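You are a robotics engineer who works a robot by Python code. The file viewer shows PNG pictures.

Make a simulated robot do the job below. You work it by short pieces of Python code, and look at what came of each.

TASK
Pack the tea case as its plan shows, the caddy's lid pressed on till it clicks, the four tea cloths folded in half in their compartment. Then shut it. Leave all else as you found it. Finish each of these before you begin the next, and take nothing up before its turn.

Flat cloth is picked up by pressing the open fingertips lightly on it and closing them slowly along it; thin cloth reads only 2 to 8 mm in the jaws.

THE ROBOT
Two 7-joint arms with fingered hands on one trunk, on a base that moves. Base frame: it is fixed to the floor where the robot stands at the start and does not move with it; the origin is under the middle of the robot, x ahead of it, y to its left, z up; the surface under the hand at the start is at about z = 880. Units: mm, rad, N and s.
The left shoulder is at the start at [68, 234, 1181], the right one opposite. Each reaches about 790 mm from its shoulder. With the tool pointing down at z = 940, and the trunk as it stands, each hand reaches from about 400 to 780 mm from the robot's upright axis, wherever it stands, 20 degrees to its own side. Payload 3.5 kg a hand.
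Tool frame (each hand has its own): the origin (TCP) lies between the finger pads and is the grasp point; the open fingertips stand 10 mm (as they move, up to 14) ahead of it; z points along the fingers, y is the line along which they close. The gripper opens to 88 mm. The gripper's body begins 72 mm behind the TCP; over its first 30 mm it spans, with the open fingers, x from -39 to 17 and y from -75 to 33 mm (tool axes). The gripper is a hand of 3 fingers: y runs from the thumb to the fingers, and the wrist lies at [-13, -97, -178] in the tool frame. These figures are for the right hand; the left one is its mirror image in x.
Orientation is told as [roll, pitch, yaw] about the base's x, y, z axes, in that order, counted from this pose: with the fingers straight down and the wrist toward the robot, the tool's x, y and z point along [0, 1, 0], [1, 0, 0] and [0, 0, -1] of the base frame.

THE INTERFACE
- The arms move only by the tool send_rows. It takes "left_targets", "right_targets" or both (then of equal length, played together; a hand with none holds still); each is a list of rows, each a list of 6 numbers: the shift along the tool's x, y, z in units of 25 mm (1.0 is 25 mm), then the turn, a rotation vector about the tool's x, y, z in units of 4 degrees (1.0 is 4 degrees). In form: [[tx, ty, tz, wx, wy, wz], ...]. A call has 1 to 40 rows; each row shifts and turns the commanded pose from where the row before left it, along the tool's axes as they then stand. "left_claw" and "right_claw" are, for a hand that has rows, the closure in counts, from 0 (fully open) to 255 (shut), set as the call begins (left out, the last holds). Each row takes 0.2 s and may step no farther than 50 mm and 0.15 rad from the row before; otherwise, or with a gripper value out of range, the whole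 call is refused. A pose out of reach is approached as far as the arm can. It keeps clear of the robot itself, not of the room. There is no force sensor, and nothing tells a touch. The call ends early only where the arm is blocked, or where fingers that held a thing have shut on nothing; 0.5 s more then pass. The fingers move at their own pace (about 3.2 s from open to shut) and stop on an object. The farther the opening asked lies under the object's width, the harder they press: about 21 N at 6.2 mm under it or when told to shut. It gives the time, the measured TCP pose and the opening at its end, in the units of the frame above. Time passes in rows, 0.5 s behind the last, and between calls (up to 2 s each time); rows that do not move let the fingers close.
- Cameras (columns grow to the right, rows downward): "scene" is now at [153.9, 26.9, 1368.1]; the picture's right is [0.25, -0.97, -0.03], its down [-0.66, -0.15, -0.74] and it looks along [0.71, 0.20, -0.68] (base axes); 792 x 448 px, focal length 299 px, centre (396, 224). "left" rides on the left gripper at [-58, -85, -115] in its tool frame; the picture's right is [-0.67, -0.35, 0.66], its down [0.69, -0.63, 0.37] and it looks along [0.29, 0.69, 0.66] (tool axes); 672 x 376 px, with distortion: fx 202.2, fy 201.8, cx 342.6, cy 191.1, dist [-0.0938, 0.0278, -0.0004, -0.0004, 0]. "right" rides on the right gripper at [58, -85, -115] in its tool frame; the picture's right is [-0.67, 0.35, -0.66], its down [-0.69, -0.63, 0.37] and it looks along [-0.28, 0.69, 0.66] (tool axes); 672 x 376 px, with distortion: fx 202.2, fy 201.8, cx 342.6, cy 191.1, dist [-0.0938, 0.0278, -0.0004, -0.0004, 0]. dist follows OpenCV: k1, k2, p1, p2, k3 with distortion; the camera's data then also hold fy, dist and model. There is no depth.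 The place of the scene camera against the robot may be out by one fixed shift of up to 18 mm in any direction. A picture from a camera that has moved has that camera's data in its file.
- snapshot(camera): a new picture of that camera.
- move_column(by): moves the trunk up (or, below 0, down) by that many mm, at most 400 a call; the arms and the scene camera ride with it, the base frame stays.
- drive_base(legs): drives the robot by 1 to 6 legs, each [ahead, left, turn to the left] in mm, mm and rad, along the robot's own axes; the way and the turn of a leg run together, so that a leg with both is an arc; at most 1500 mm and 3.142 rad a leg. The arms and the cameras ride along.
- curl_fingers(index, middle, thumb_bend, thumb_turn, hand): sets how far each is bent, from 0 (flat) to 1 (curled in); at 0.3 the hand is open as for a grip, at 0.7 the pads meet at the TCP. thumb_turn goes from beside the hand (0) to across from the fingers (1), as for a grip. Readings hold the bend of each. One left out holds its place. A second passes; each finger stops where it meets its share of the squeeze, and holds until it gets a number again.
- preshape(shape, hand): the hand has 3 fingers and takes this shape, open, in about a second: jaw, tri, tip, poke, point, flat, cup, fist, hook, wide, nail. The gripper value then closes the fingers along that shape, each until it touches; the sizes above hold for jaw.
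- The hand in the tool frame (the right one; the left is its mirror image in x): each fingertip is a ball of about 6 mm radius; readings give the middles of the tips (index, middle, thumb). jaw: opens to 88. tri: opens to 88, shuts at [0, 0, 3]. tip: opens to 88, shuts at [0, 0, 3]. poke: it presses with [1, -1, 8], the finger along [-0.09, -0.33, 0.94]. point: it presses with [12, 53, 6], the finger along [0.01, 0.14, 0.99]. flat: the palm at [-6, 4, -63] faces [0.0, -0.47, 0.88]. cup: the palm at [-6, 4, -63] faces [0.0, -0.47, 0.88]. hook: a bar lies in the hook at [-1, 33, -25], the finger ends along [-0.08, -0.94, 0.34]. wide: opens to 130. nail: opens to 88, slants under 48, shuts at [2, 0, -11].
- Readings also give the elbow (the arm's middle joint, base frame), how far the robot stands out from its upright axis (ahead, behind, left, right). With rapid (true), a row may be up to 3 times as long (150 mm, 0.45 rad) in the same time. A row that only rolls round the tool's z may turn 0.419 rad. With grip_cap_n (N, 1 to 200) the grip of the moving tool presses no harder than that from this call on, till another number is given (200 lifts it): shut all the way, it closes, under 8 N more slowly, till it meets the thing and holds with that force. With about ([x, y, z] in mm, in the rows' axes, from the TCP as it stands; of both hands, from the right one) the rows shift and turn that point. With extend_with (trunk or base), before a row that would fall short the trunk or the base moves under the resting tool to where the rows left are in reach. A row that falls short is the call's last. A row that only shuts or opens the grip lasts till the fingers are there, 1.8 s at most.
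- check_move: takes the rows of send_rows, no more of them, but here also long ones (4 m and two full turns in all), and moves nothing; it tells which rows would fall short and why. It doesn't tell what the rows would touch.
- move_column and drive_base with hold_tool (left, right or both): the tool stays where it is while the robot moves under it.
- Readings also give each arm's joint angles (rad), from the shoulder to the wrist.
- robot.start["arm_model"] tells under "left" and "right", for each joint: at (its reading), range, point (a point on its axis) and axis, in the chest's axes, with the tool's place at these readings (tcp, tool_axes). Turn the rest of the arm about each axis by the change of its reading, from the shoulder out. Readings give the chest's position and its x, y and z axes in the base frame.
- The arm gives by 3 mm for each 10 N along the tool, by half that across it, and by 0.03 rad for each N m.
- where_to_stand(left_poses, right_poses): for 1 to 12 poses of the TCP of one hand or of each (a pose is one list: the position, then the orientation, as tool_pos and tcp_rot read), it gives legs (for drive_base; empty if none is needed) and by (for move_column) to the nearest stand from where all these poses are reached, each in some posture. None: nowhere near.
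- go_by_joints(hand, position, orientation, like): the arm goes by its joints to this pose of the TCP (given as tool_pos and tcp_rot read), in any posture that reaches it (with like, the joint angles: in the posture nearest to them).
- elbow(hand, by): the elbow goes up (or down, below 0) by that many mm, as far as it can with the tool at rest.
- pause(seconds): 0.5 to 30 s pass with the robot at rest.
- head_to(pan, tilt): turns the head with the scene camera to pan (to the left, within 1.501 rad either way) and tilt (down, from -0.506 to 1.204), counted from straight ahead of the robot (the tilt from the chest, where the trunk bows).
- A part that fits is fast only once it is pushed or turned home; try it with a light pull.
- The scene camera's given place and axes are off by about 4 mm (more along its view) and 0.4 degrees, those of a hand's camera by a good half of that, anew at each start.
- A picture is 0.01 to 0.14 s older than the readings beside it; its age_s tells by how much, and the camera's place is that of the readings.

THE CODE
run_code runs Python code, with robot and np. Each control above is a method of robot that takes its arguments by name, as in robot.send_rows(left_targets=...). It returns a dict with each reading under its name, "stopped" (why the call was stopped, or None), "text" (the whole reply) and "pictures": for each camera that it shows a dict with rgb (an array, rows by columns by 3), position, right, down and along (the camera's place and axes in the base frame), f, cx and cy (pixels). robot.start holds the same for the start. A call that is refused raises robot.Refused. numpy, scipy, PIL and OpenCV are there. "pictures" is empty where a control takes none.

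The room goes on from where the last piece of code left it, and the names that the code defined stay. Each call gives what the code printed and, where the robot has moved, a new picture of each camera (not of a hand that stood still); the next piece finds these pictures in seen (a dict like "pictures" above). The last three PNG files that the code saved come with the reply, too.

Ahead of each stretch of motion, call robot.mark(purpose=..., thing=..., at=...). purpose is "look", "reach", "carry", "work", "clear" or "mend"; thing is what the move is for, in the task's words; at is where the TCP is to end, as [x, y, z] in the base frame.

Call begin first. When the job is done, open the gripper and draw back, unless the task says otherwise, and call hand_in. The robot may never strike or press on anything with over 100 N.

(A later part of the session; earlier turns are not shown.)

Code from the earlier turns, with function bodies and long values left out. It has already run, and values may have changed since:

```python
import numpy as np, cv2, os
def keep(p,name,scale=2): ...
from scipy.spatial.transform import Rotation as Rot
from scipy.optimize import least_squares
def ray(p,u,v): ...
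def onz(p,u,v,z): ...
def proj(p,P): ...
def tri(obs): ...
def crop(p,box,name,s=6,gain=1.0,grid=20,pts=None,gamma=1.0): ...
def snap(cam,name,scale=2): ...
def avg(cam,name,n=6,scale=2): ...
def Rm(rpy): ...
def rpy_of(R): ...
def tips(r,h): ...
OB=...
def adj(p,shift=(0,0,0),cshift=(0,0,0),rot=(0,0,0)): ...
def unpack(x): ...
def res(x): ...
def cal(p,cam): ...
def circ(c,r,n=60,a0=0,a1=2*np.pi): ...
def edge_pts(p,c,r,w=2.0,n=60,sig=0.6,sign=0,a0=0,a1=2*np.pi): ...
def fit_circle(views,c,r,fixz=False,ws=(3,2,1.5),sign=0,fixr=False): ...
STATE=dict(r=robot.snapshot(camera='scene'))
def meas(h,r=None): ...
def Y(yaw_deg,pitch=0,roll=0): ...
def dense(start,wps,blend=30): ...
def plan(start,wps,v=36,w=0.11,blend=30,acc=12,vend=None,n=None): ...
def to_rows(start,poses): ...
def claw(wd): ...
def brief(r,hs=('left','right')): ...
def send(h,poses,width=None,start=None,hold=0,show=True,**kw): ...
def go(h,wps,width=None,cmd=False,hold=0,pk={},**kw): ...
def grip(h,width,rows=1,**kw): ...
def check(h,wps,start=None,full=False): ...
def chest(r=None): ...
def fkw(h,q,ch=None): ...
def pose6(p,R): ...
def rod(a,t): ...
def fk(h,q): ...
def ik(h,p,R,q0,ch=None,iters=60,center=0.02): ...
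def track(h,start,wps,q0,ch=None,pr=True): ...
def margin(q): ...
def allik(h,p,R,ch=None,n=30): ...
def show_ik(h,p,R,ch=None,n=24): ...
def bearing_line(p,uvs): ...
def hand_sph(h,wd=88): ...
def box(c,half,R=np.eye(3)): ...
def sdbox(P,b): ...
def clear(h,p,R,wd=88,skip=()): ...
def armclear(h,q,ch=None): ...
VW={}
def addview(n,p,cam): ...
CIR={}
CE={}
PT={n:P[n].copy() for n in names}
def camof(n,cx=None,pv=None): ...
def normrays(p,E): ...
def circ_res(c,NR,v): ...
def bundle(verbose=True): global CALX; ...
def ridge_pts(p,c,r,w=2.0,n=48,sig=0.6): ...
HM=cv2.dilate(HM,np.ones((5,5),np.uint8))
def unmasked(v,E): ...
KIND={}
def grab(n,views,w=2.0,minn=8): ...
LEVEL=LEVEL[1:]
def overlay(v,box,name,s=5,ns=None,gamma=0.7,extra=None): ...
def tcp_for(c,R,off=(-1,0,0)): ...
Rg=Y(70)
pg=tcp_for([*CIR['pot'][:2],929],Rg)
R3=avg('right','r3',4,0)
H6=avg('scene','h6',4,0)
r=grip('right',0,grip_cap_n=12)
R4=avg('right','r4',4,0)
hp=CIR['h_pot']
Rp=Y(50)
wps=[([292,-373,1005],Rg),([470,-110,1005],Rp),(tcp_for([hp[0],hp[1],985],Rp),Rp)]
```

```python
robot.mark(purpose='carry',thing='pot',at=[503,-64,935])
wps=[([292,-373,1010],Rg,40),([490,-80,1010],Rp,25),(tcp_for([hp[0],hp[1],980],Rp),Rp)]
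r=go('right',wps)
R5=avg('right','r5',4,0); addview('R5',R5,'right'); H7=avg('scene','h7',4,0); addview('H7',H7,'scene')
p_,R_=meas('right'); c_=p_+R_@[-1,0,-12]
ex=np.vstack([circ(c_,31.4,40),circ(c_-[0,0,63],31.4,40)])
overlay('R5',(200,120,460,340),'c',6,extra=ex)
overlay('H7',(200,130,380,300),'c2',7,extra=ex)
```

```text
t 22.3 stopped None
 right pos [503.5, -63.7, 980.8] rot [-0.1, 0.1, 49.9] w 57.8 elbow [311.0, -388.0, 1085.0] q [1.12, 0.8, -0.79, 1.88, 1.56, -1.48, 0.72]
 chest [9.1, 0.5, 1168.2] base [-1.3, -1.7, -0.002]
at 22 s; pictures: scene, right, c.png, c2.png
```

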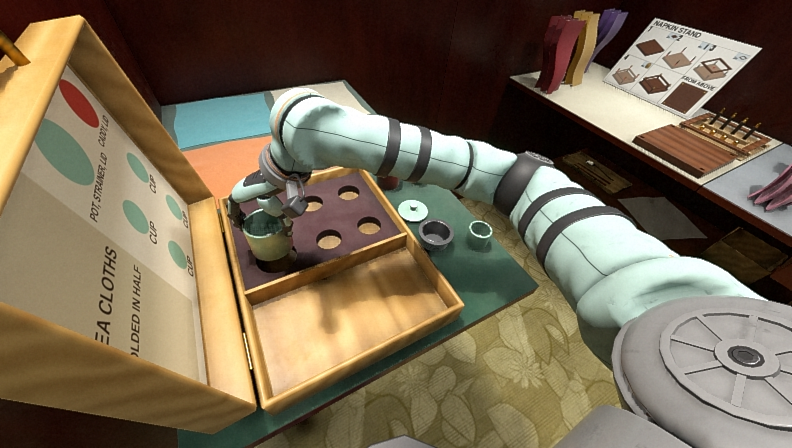

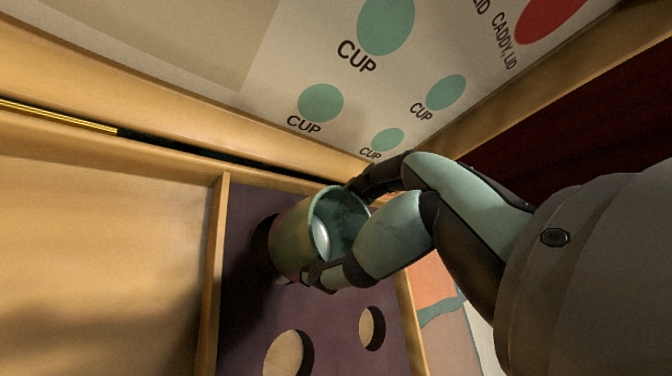

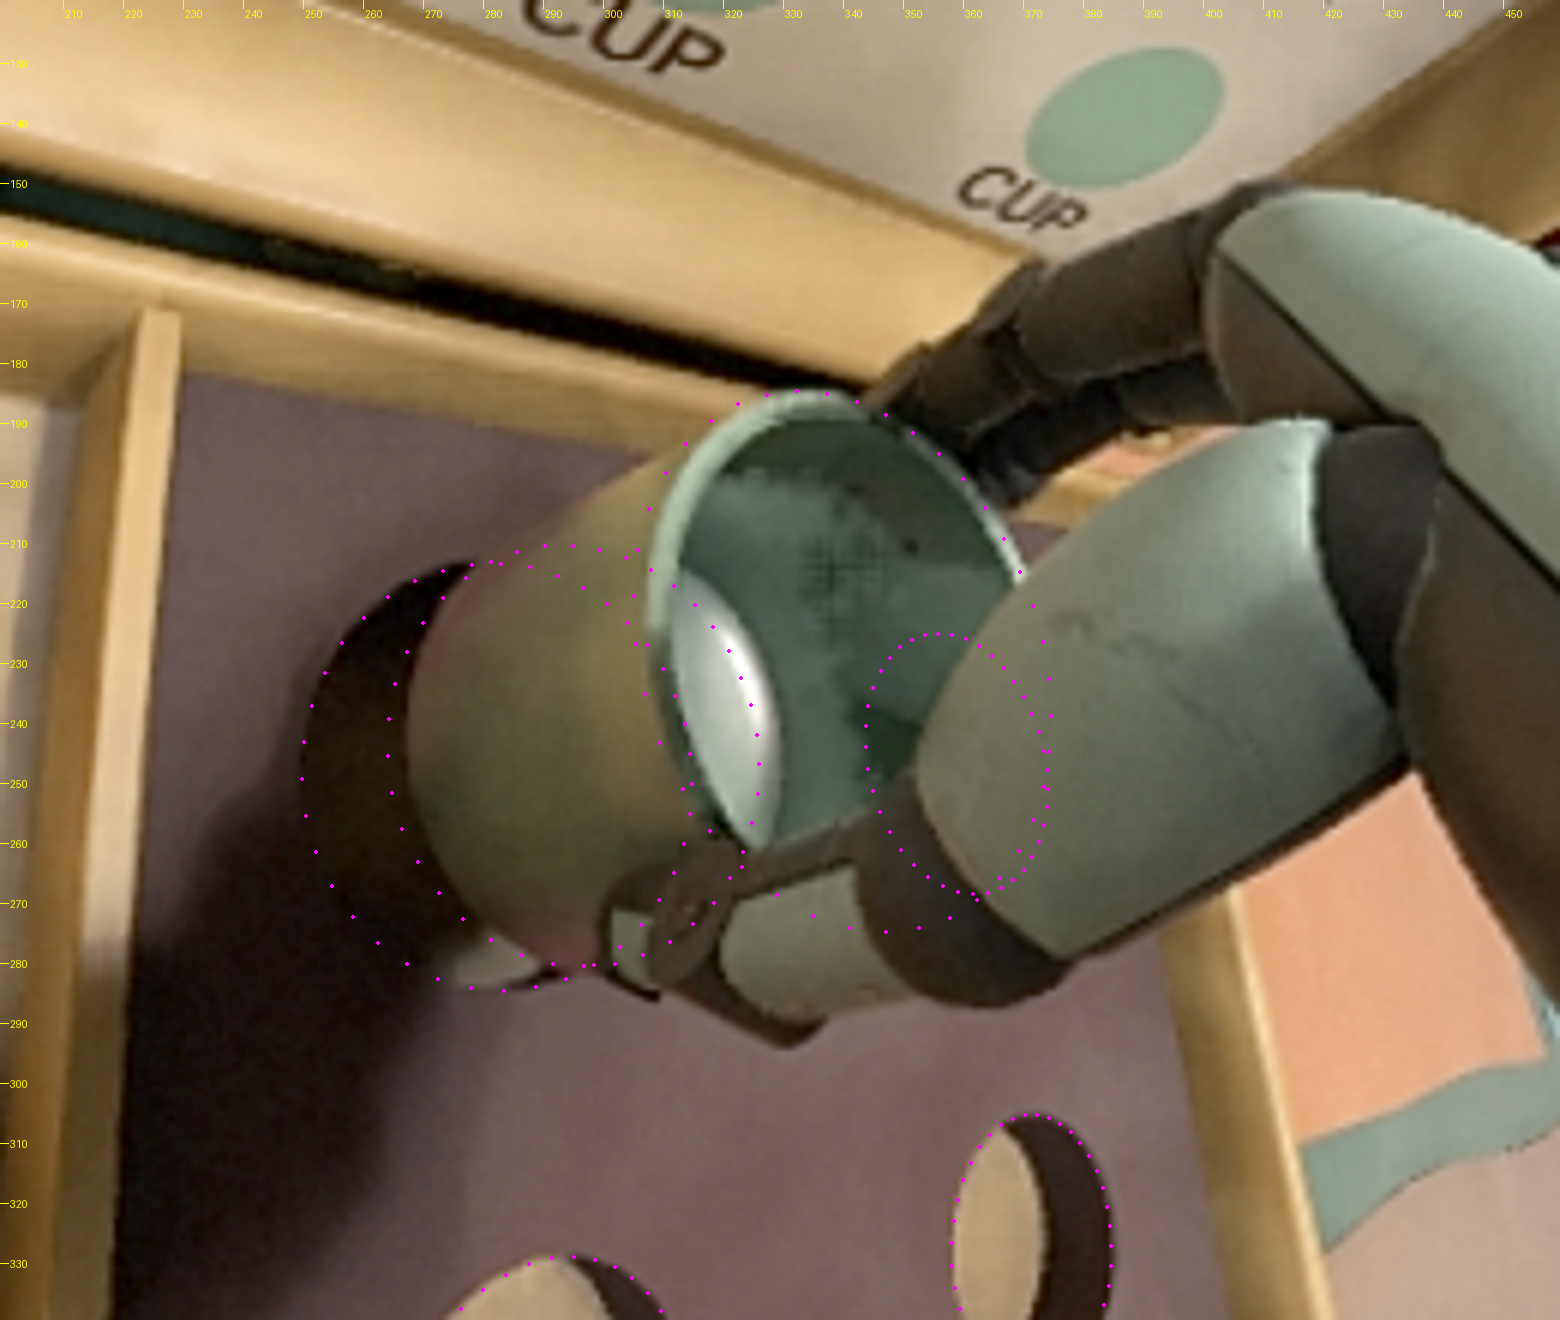

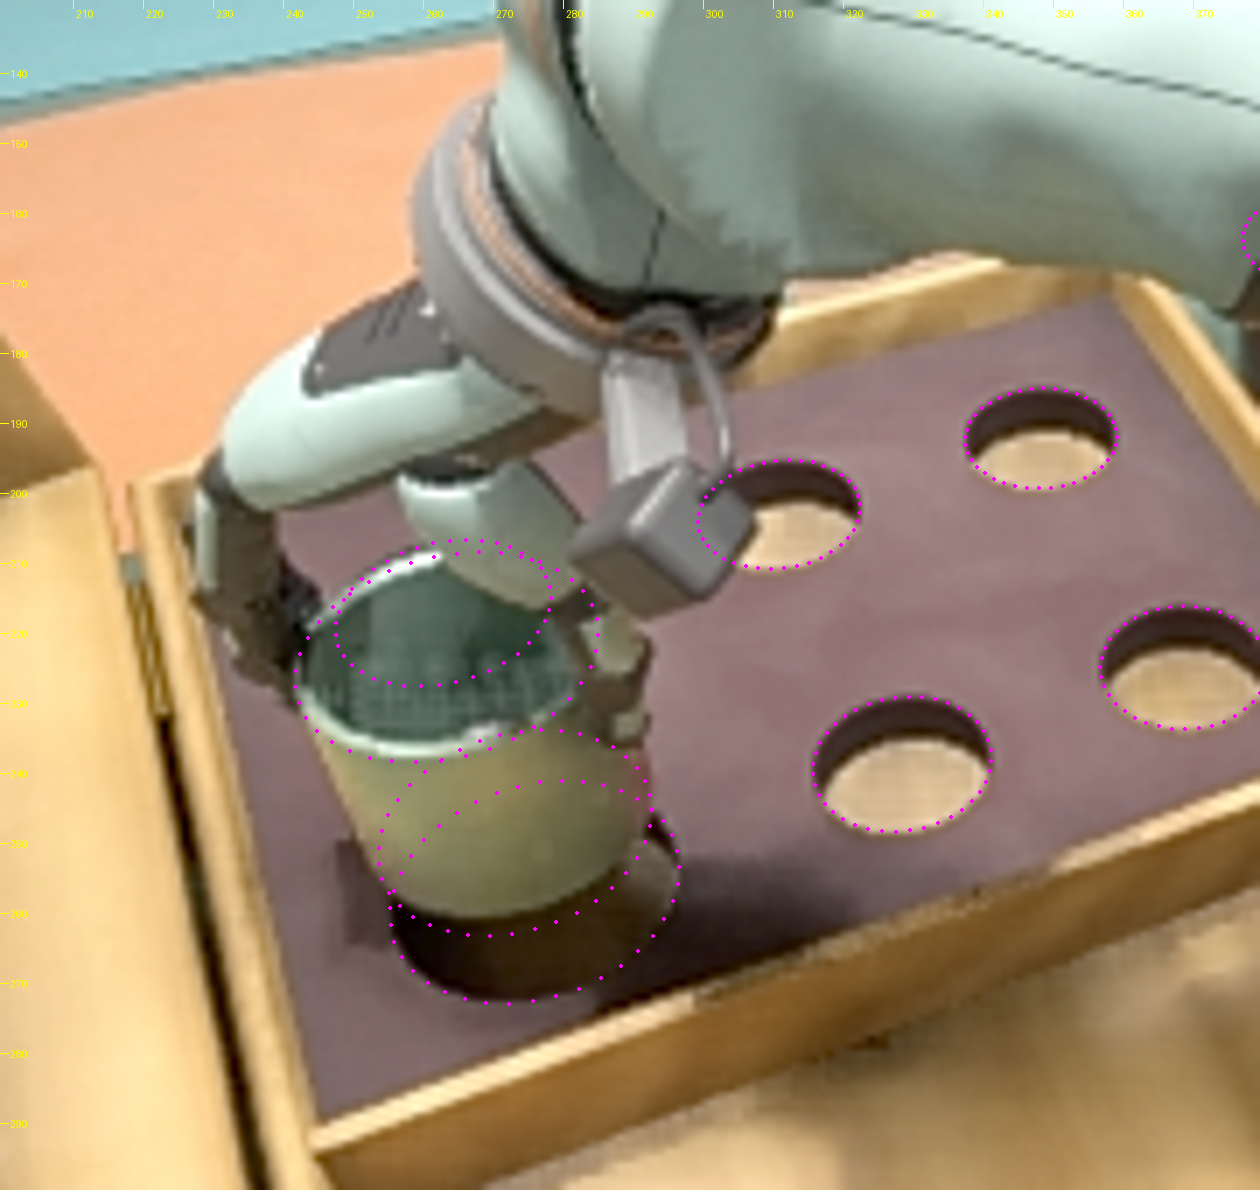

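```python
for n in ('cup1','cup2','plid','pot'): grab(n,['R3'],1.5)
for n in ('h_c1','h_c3','h_c4','h_c2','h_pot'): grab(n,['R5','H7'],1.3)
E=CE[('R5','h_pot')]; CE[('R5','h_pot')]=E[(E[:,0]<272)&(E[:,1]<235)]
E=CE[('H7','h_pot')]; CE[('H7','h_pot')]=E[(E[:,1]>262)]
bundle()
crop(R5,(255,175,385,295),'c',s=10,grid=10,gamma=0.6)
crop(H7,(230,195,310,280),'c2',s=14,grid=10,gamma=0.7)
```

```text
rms 0.36 scene [ -0.5   0.7 -11.8   2.1  -2.3   9.2] [-0.004  0.003  0.001] right [0.5 1.1 4.9] [-0.003  0.002  0.003] left [-0. -0. -0.] [ 0. -0. -0.]
h_pot [502.6 -63.7 908.5  34.1] {'S0': 0.1, 'H1': 0.09, 'H2': 0.12, 'H4': 0.11, 'R1': 0.09, 'R2': 0.06, 'H3': 0.09, 'R5': 0.1, 'H7': 0.15}
h_cad [607.5 -69.3 908.4  28.2] {'S0': 0.08, 'H1': 0.06, 'H4': 0.09, 'R1': 0.08, 'H3': 0.08}
h_c1 [ 602.5 -164.2  908.4   23.3] {'S0': 0.07, 'H1': 0.06, 'H2': 0.08, 'H4': 0.07, 'R1': 0.07, 'R5': 0.09, 'H7': 0.13}
h_c2 [ 598.  -246.1  908.4   23.1] {'S0': 0.07, 'H1': 0.09, 'H2': 0.07, 'H4': 0.08, 'R1': 0.09, 'H7': 0.07}
h_c3 [ 497.5 -158.4  908.4   23.3] {'S0': 0.09, 'H1': 0.06, 'H2': 0.07, 'H4': 0.07, 'R1': 0.08, 'R5': 0.1, 'H7': 0.1}
h_c4 [ 493.  -240.3  908.4   23.2] {'S0': 0.1, 'H1': 0.08, 'H2': 0.08, 'H4': 0.1, 'R1': 0.12, 'H7': 0.07}
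pot [ 293.  -373.   941.    31.4] {'H1': 0.18, 'H2': 0.18, 'H4': 0.15, 'R2': 0.09, 'R3': 0.16}
cup1 [ 371.8 -419.3  923.    20.6] {'H1': 0.15, 'H2': 0.17, 'H4': 0.12, 'R1': 0.33, 'R2': 0.1, 'R3': 0.14}
cup2 [ 589.4 -422.6  922.8   20.7] {'S0': 0.18, 'H1': 0.15, 'H2': 0.13, 'H4': 0.12, 'R1': 0.34, 'R2': 0.21, 'R3': 0.16}
caddy [ 610.3 -352.1  939.4   25.2] {'S0': 0.26, 'H1': 0.25, 'H2': 0.27, 'H4': 0.26, 'R2': 0.28}
strainer [ 411.9 -342.9  917.    34. ] {'S0': 0.09, 'H1': 0.08, 'H2': 0.13, 'H4': 0.14, 'R1': 0.11, 'R2': 0.06}
plid [ 501.3 -351.6  890.9   32.3] {'S0': 0.16, 'H1': 0.12, 'H2': 0.08, 'H4': 0.13, 'R1': 0.09, 'R2': 0.07, 'R3': 0.1}
at 22 s; pictures: c.png, c2.png
```

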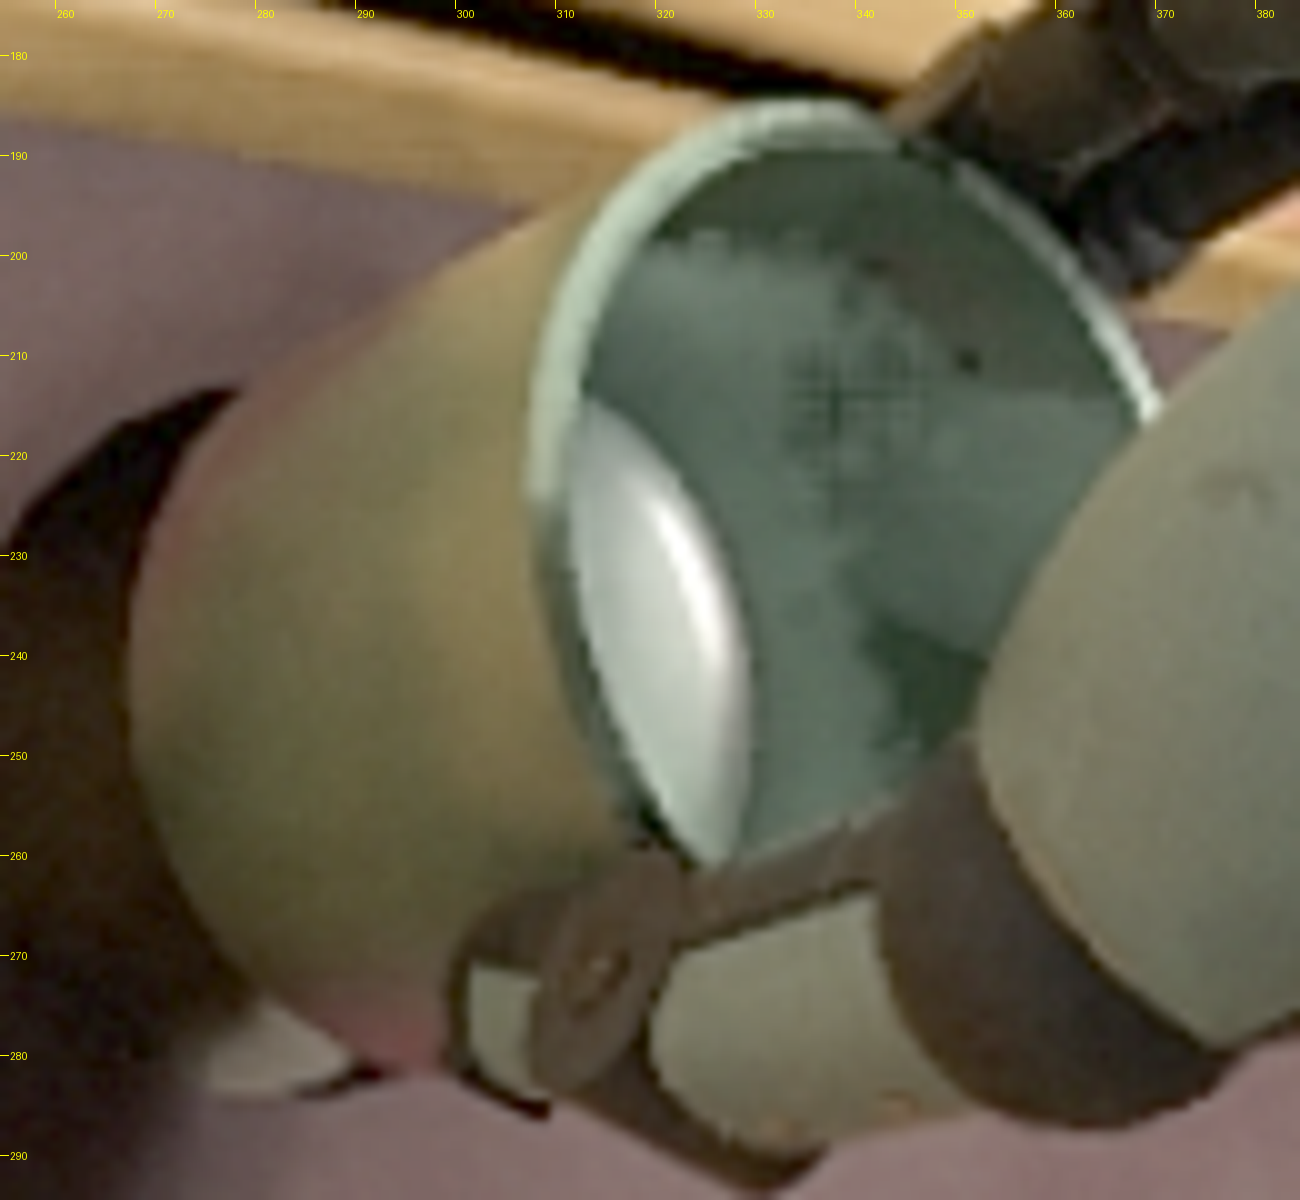

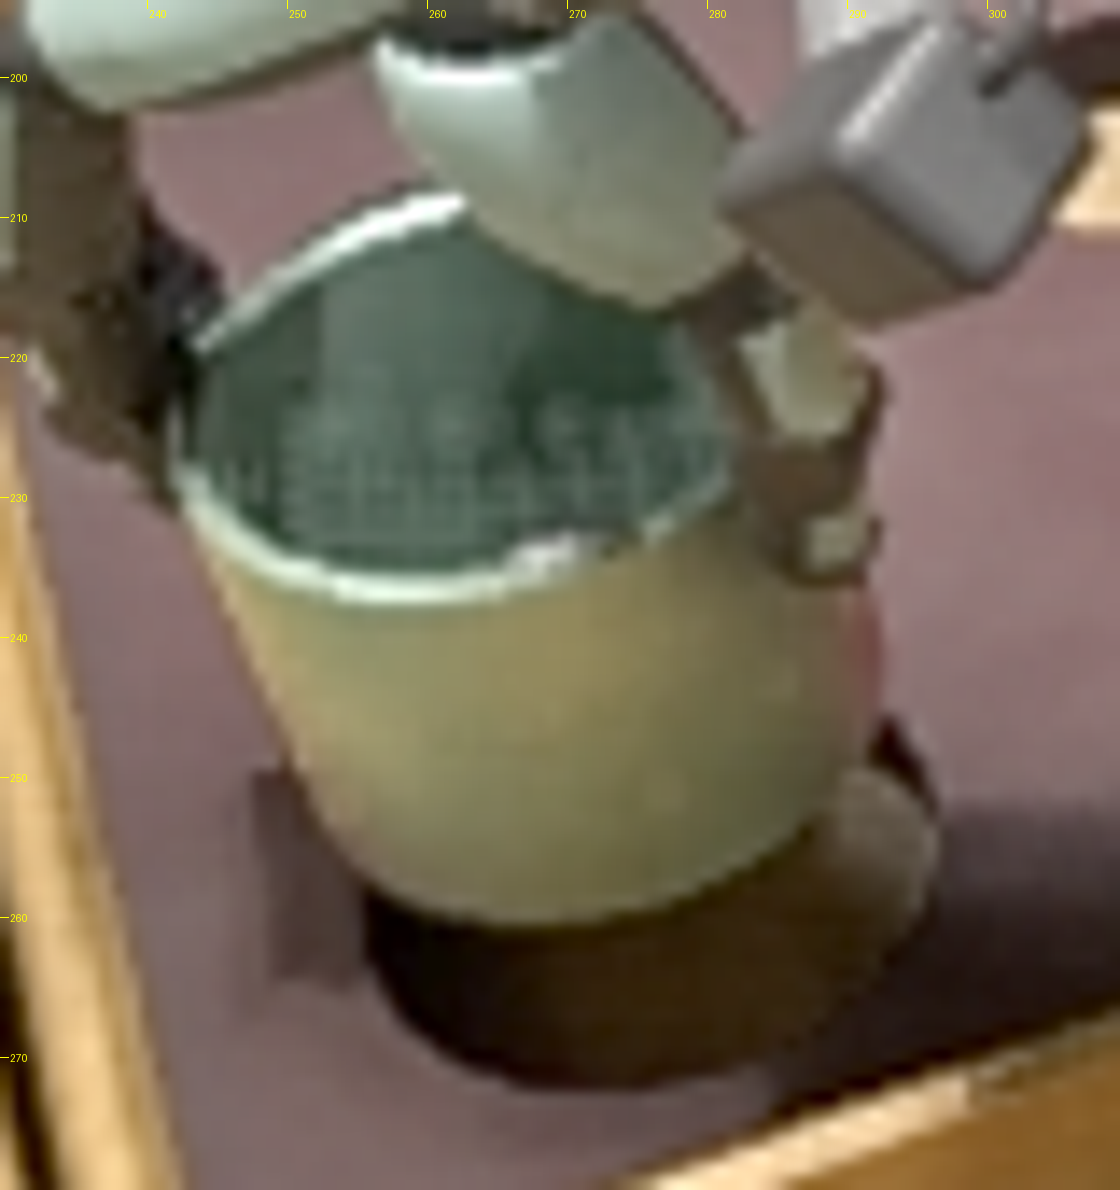

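```python
def circ3(c,nv,r,n=360):
    nv=nv/np.linalg.norm(nv); a=np.cross([0,1,0],nv); a/=np.linalg.norm(a); b=np.cross(nv,a); t=np.linspace(0,2*np.pi,n,endpoint=False)[:,None]
    return c+r*(np.cos(t)*a+np.sin(t)*b)
def d2curve(cam,X,E):
    q=proj(cam,X); E=np.array(E,float); i=np.argmin(((E[:,None]-q[None])**2).sum(2),1)
    tg=q[(i+1)%len(q)]-q[i-1]; tg/=np.linalg.norm(tg,axis=1)[:,None]; d=E-q[i]; return d[:,0]*tg[:,1]-d[:,1]*tg[:,0]
rimE={'R5':[(309,222.5),(310,211.5),(314.5,201.5),(321.5,192.5),(330.5,187),(338.5,186.5),(351.5,192.5),(361.5,202),(368.5,214.5),(310.5,236.5),(314.5,250.5)],
'H7':[(243.8,219.1),(250.9,213.1),(260.9,209.1),(242.4,226.6),(245.9,232.4),(253.1,236.1),(261.6,236.6),(268.8,234.3),(275.9,232.4),(280.6,229.1)]}
botE={'R5':[(278.5,214.5),(270.5,224.5),(267.3,239.5),(269.5,257.5),(277.5,271.5),(287.5,280)],'H7':[(255.6,258.4),(265.2,260.6),(275.9,259.6),(286.6,253.4),(291.3,247.4)]}
def f(v):
    nv=np.array([v[3],v[4],1]); nv/=np.linalg.norm(nv); o=[]
    for k in rimE: o+=list(d2curve(camof(k),circ3(v[:3],nv,v[5]),rimE[k]))
    for k in botE: o+=list(d2curve(camof(k),circ3(v[:3]-nv*v[6],nv,v[7]),botE[k]))
    return np.r_[o,(v[5]-31.4)/0.5]
s=least_squares(f,[*c_,0,0,31.4,58,32],diff_step=1e-4,x_scale=[1,1,1,.02,.02,1,1,1]); v=s.x; print(v,np.std(s.fun))
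nv=np.array([v[3],v[4],1]); nv/=np.linalg.norm(nv); print('tilt',np.degrees(v[3:5]),'bottom',v[:3]-nv*v[6],'tool',R_.T@(v[:3]-p_),R_.T@nv)
print(STATE['r']['right_fingertips'])
```

```text
[507.181 -66.168 991.21    0.037  -0.024  31.658  54.443  33.412] 0.4917491512146959
tilt [ 2.109 -1.384] bottom [505.179 -64.854 936.82 ] tool [ -4.426   0.462 -10.402] [-0.046  0.003 -0.999]
[[4.4, 33.3, 3.7], [-9.0, 34.9, 3.2], [0.2, -36.1, 1.8]]
at 22 s; pictures: none, as the robot has not moved
```

```python
for vn,uv,hn in(('H7',(327,234.3),'h_c3'),('R5',(373.3,327),'h_c1'),('H7',(348,190.6),'h_c2')):
    c=camof(vn); h=CIR[hn]
    print(vn,[(z,round(float(np.hypot(*(onz(c,*uv,z)[:2]-h[:2]))),1)) for z in(890,887,884,881)])
def align(h,obj_c,obj_n,dest):
    """new tool pose so that point obj_c (with axis obj_n) comes to dest, upright"""
    p,R=meas(h); ax=np.cross(obj_n,[0,0,1]); Q=Rot.from_rotvec(ax/max(np.linalg.norm(ax),1e-9)*np.arcsin(np.linalg.norm(ax))).as_matrix()
    return np.array(dest)+Q@(p-obj_c),Q@R
hp=CIR['h_pot']; bot=v[:3]-nv*v[6]
pa,Ra=align('right',bot,nv,[hp[0],hp[1],920]); print(pa,np.degrees(rpy_of(Ra)))
```

```text
H7 [(890, 26.7), (887, 29.3), (884, 31.9), (881, 34.5)]
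R5 [(890, 22.3), (887, 25.7), (884, 29.1), (881, 32.6)]
H7 [(890, 25.7), (887, 29.1), (884, 32.6), (881, 36.0)]
[499.276 -61.47  963.848] [-2.618 -0.184 49.906]
at 22 s; pictures: none, as the robot has not moved
```

```python
pe=pa.copy(); pe[2]=pa[2]-(920-8.6-890)
r=go('right',[(pa+[0,0,3],Ra,4),(pe,Ra)],pk=dict(v=8,acc=5,vend=3))
print('target',pe, r['right_fingertips'])
R6=avg('right','r6',3,0); addview('R6',R6,'right'); H8=avg('scene','h8',3,0); addview('H8',H8,'scene')
ex=np.vstack([circ([hp[0],hp[1],953],31.4,40)])
overlay('R6',(240,160,420,320),'c',7,extra=ex)
overlay('H8',(220,190,320,290),'c2',10,extra=ex)
```

```text
t 24.1 stopped None
 right pos [499.4, -61.3, 942.7] rot [-2.5, -0.2, 49.9] w 57.8 elbow [303.0, -386.0, 1062.0] q [1.05, 0.77, -0.83, 1.9, 1.42, -1.43, 0.71]
 chest [9.1, 0.6, 1168.2] base [-1.3, -1.7, -0.002]
target [499.276 -61.47  942.448] [[4.4, 33.3, 3.7], [-9.0, 34.9, 3.2], [0.2, -36.1, 1.8]]
at 24 s; pictures: scene, right, c.png, c2.png
```

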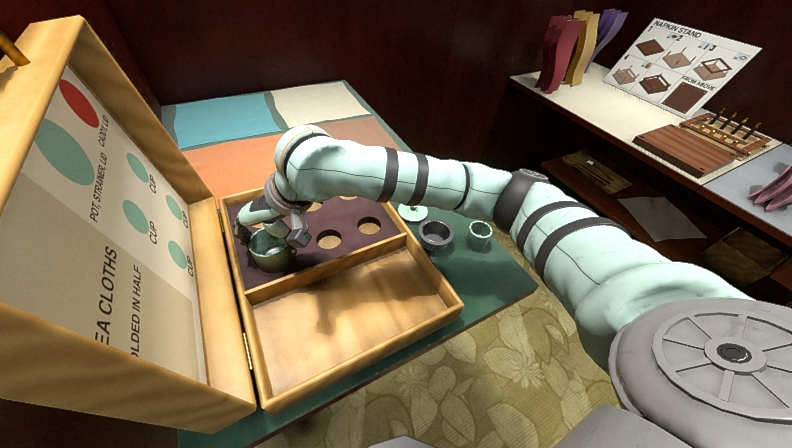

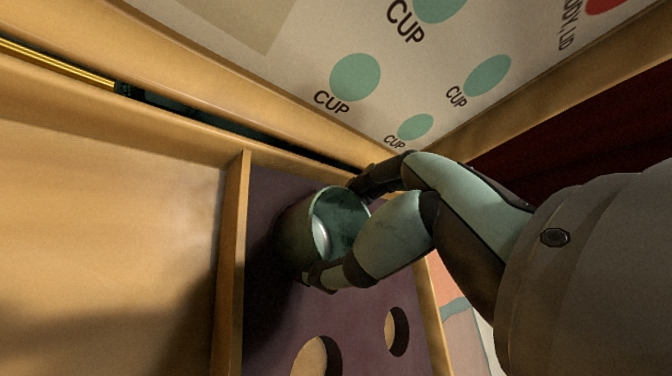

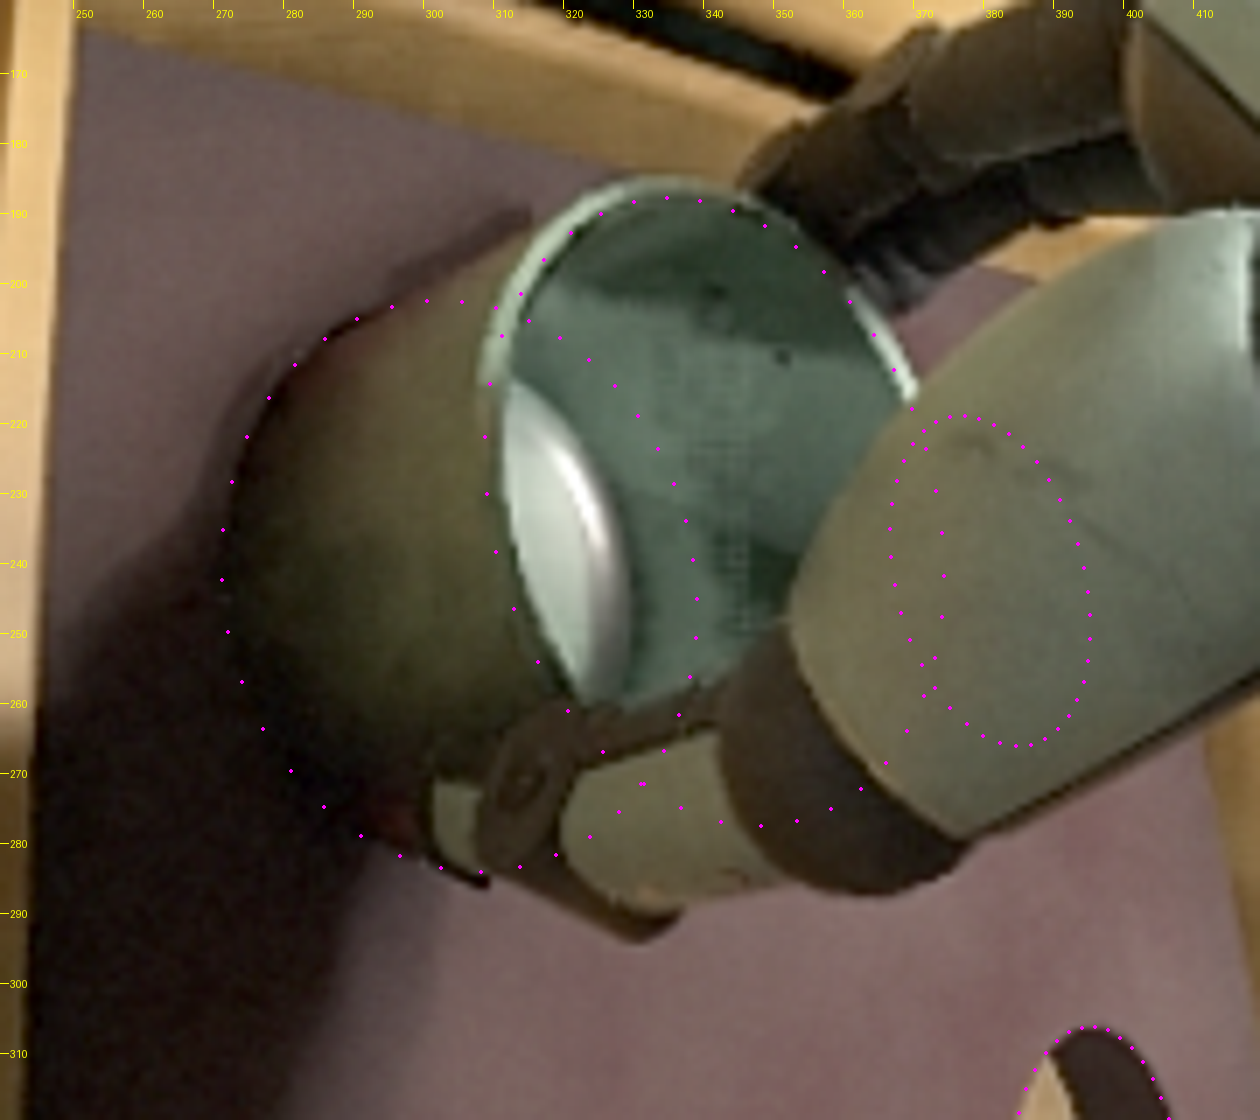

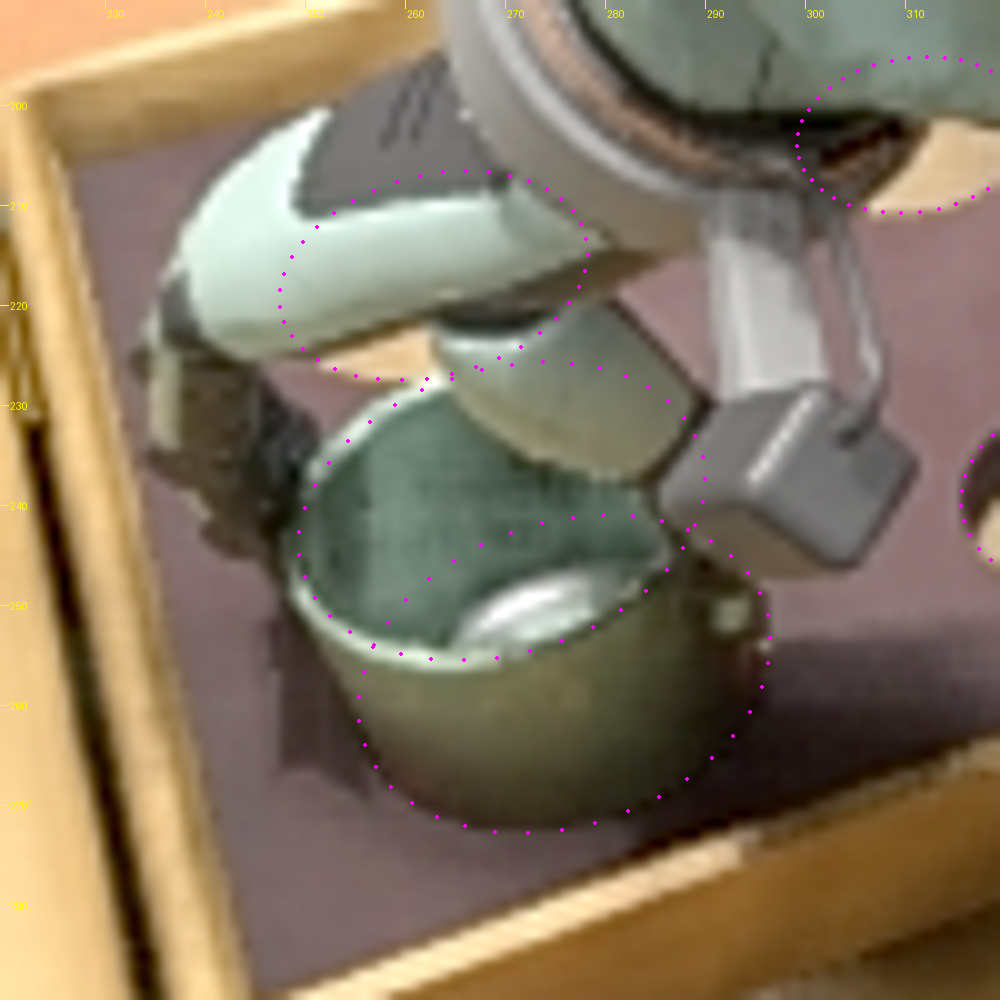

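```python
pe2=pe-[0,0,3.5]
r=go('right',[(pe2,Ra)],cmd=True,pk=dict(v=3))
print('target',pe2, r['right_fingertips'])
R7=avg('right','r7',3,0); addview('R7',R7,'right')
overlay('R7',(240,160,420,320),'c',7,extra=ex)
```

```text
t 24.8 stopped None
 right pos [499.7, -61.9, 939.3] rot [-2.5, -0.2, 49.9] w 57.8 elbow [302.0, -387.0, 1061.0] q [1.04, 0.77, -0.83, 1.9, 1.41, -1.42, 0.7]
 chest [9.1, 0.6, 1168.2] base [-1.3, -1.7, -0.002]
target [499.276 -61.47  938.948] [[4.4, 33.3, 3.7], [-9.0, 34.9, 3.2], [0.2, -36.1, 1.8]]
at 25 s; pictures: scene, right, c.png
```

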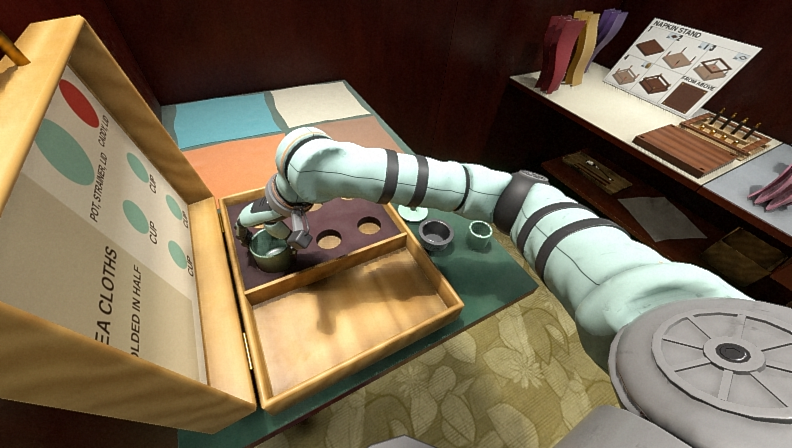

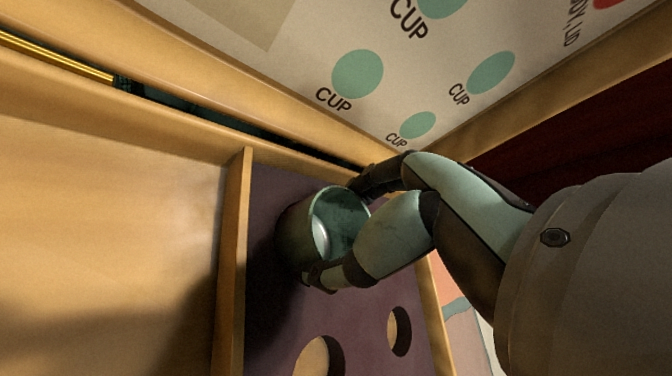

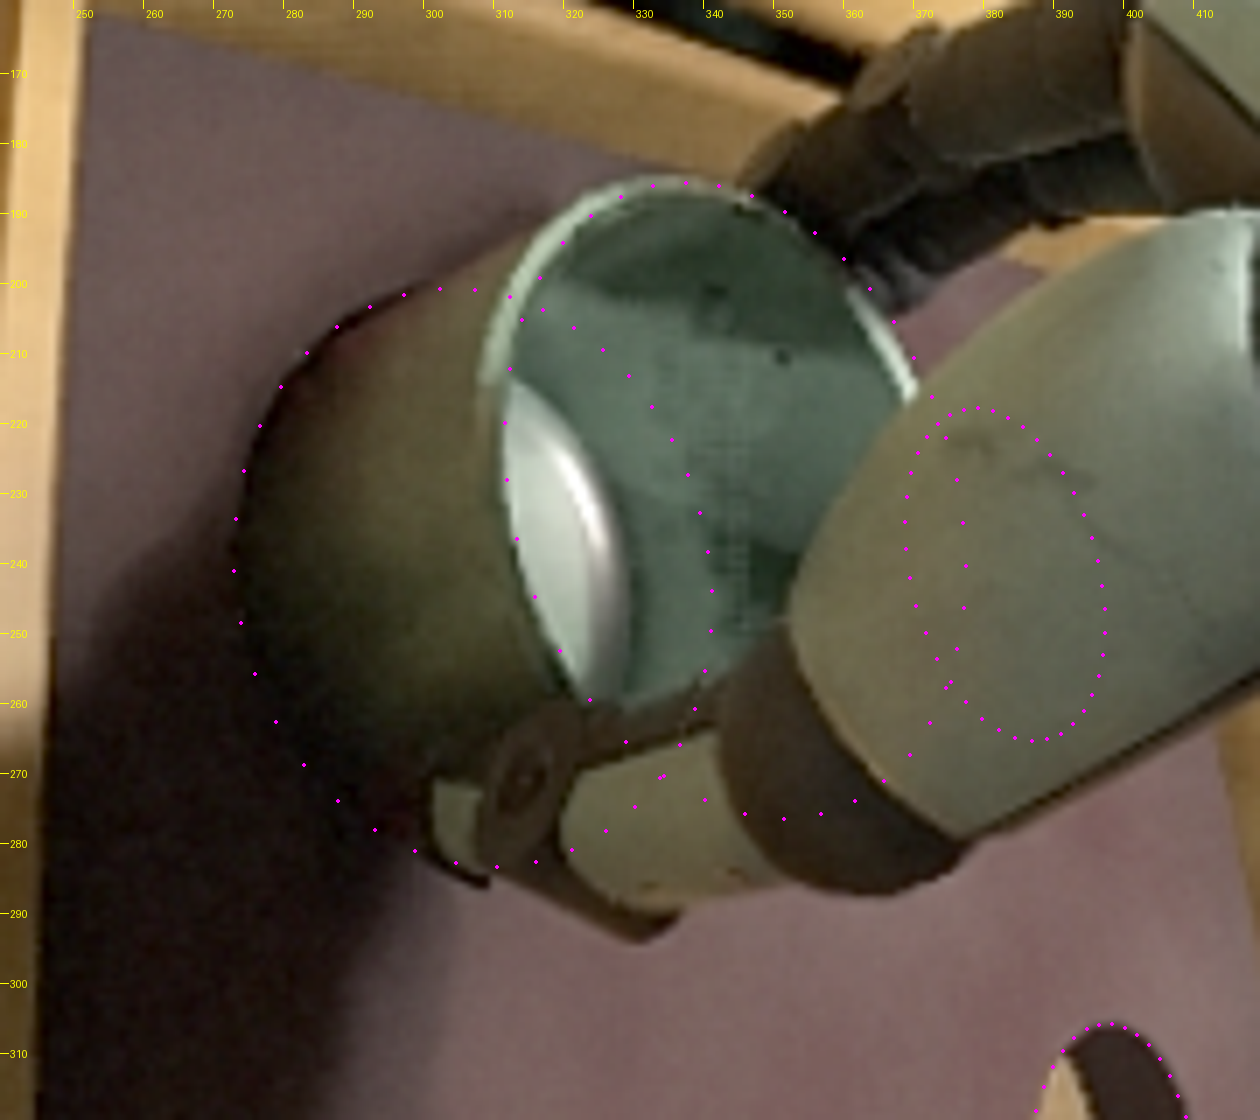

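```python
r=go('right',[(pe2-[0,0,2.5],Ra)],cmd=True,pk=dict(v=3),show=False); print(r['right_tool_pos'])
robot.mark(purpose='clear',thing='pot',at=[499,-62,990])
r=grip('right',78)
robot.mark(purpose='reach',thing='strainer',at=[412,-343,916])
Rs_=Y(25); st=CIR['strainer']
wps=[([500,-62,995],Ra,30),([420,-320,1000],Rs_,25),(tcp_for([st[0],st[1],975],Rs_),Rs_)]
check('right',wps+[(tcp_for([st[0],st[1],916],Rs_),Rs_)])
r=go('right',wps,width=82)
R8=avg('right','r8',4,0); addview('R8',R8,'right'); H9=avg('scene','h9',4,0); addview('H9',H9,'scene')
CIR['potin']=np.r_[hp[:2],948,31.4]; KIND['potin']='r'
overlay('R8',(200,60,480,340),'c',5)
overlay('H9',(220,190,320,290),'c2',10)
```

```text
[499.3, -61.6, 937.5]
grip 77.8 None [[5.4, 45.0, 3.9], [-10.2, 45.5, 3.0], [0.3, -46.8, 2.1]] [499.3, -61.7, 936.8]
every row is in reach
right fingertips at the last pose, as now bent (base frame): [[449.0, -318.0, 911.0], [456.0, -332.0, 912.0], [369.0, -361.0, 913.0]]
t 29.5 stopped None
 right pos [411.2, -342.1, 974.3] rot [0.0, -0.2, 25.1] w 81.1 elbow [87.0, -532.0, 1233.0] q [0.13, 1.82, -0.18, 2.2, 1.67, -0.75, 0.5]
 chest [7.8, -0.6, 1168.0] base [-1.3, -1.7, -0.002]
at 29 s; pictures: scene, right, c.png, c2.png
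```

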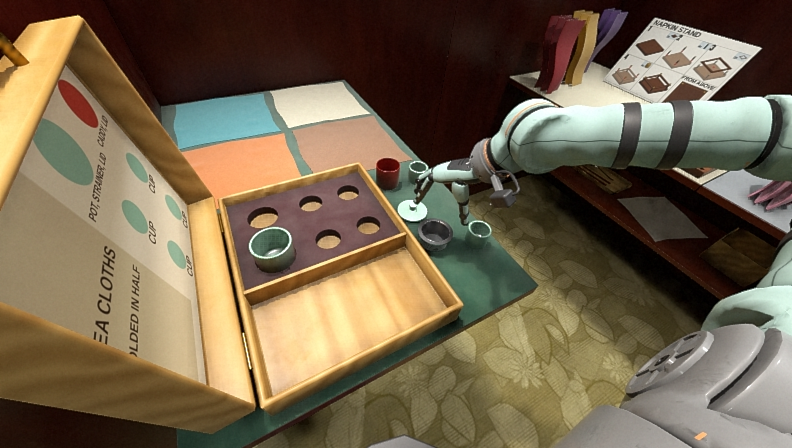

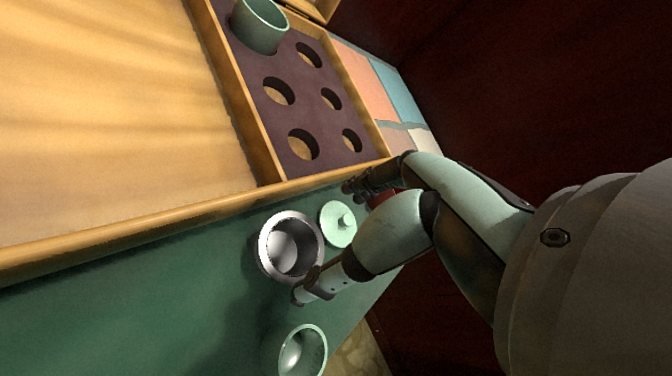

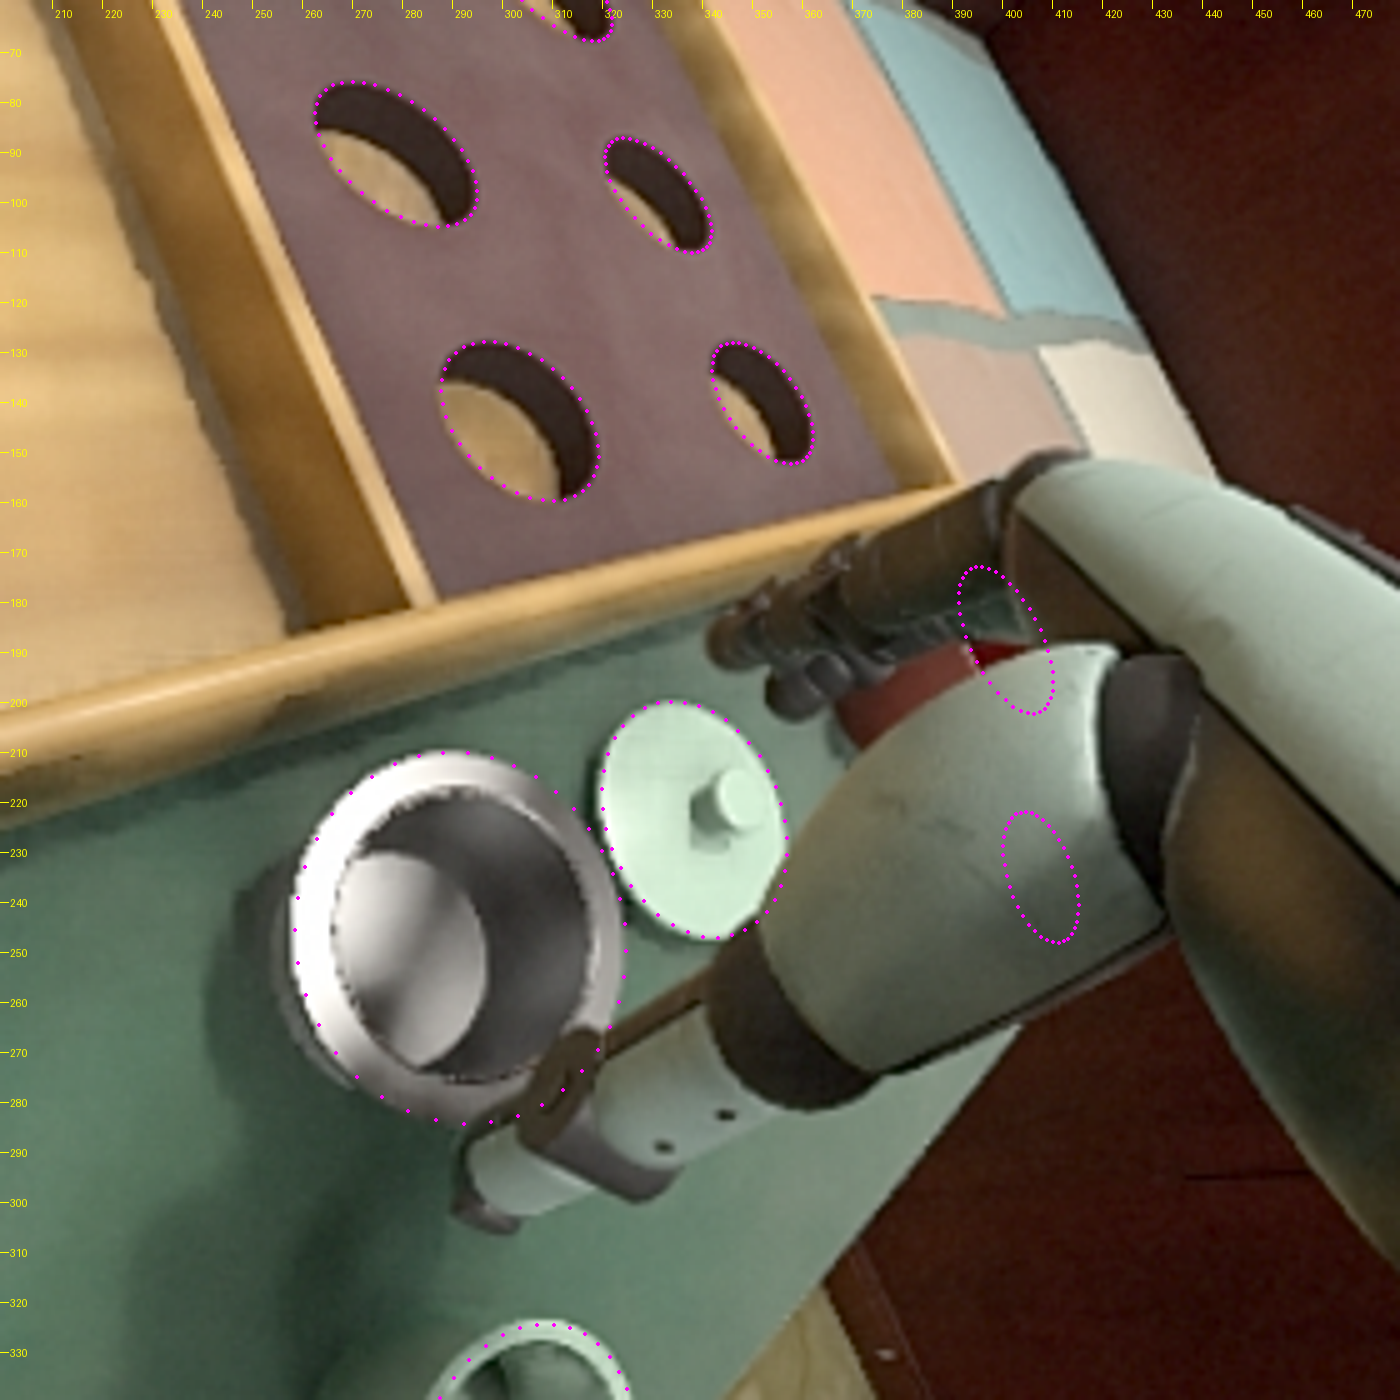

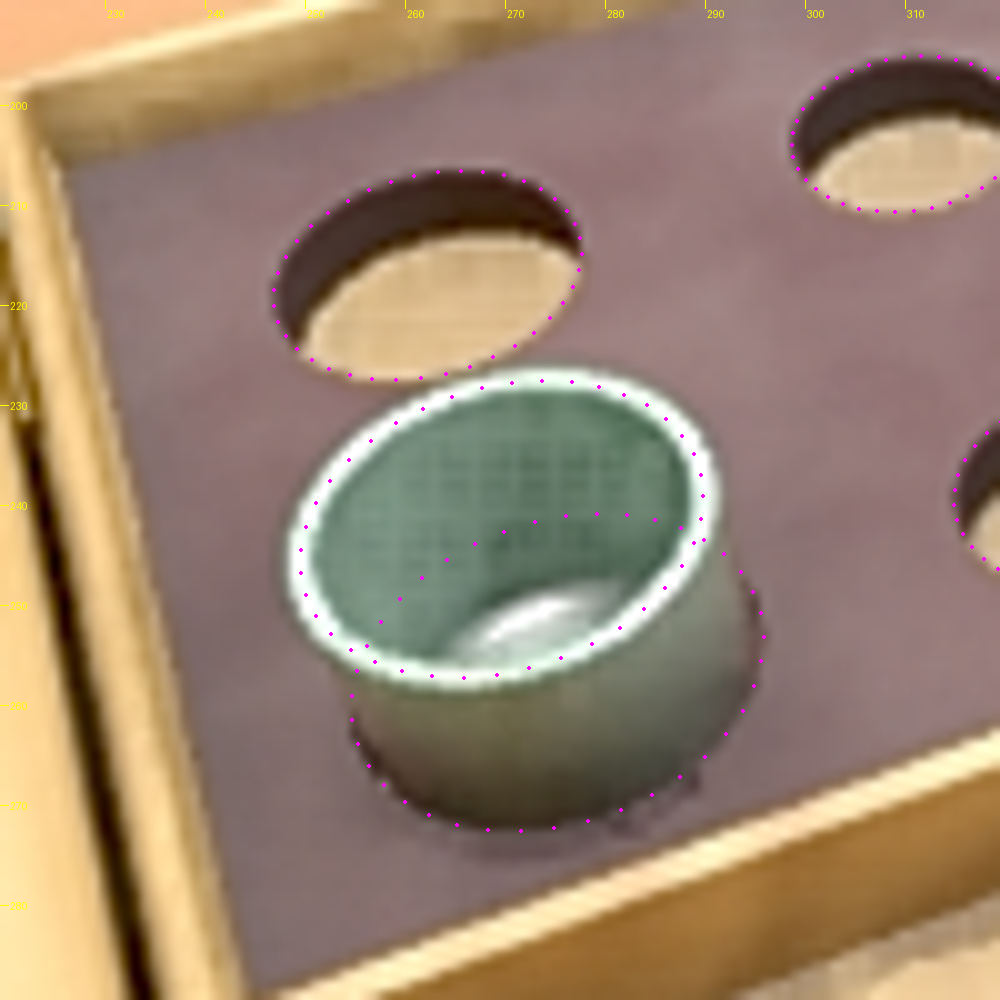

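```python
def learn(pairs,w=1.3):
    for n,vs in pairs.items(): grab(n,vs,w)
    bundle(False); print({n:CIR[n].round(1).tolist() for n in pairs})
learn({'potin':['R8','H9'],'strainer':['R8'],'plid':['R8'],'h_c1':['R8'],'h_c2':['R8'],'h_c3':['R8'],'h_c4':['R8'],'h_cad':['R8','H9'],'cup1':['R8']})
st=CIR['strainer']
r=go('right',[(tcp_for([st[0],st[1],917],Rs_,(-1.5,0,0)),Rs_)],width=78,pk=dict(v=24,vend=5))
r=grip('right',0,grip_cap_n=8)
R9=avg('right','r9',3,0); addview('R9',R9,'right')
overlay('R9',(250,160,420,320),'c',7)
```

```text
{'potin': [502.2, -64.1, 948.9, 31.6], 'strainer': [411.6, -342.4, 917.2, 33.9], 'plid': [501.0, -351.3, 891.0, 32.3], 'h_c1': [601.9, -163.8, 908.8, 23.2], 'h_c2': [597.4, -245.7, 908.8, 23.1], 'h_c3': [497.3, -158.2, 908.5, 23.3], 'h_c4': [492.6, -240.0, 908.7, 23.2], 'h_cad': [607.2, -69.1, 908.6, 28.1], 'cup1': [371.3, -419.0, 923.1, 20.5]}
t 31.7 stopped None
 right pos [410.1, -340.9, 916.5] rot [0.0, -0.2, 25.1] w 78.8 elbow [89.0, -540.0, 1171.0] q [0.16, 1.62, -0.3, 2.18, 1.45, -0.8, 0.55]
 chest [8.1, -0.5, 1167.9] base [-1.3, -1.7, -0.002]
grip 68.5 None [[4.7, 39.8, 4.9], [-10.0, 39.0, 4.2], [0.5, -34.6, 3.3]] [410.2, -340.7, 916.7]
at 33 s; pictures: scene, right, c.png
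```

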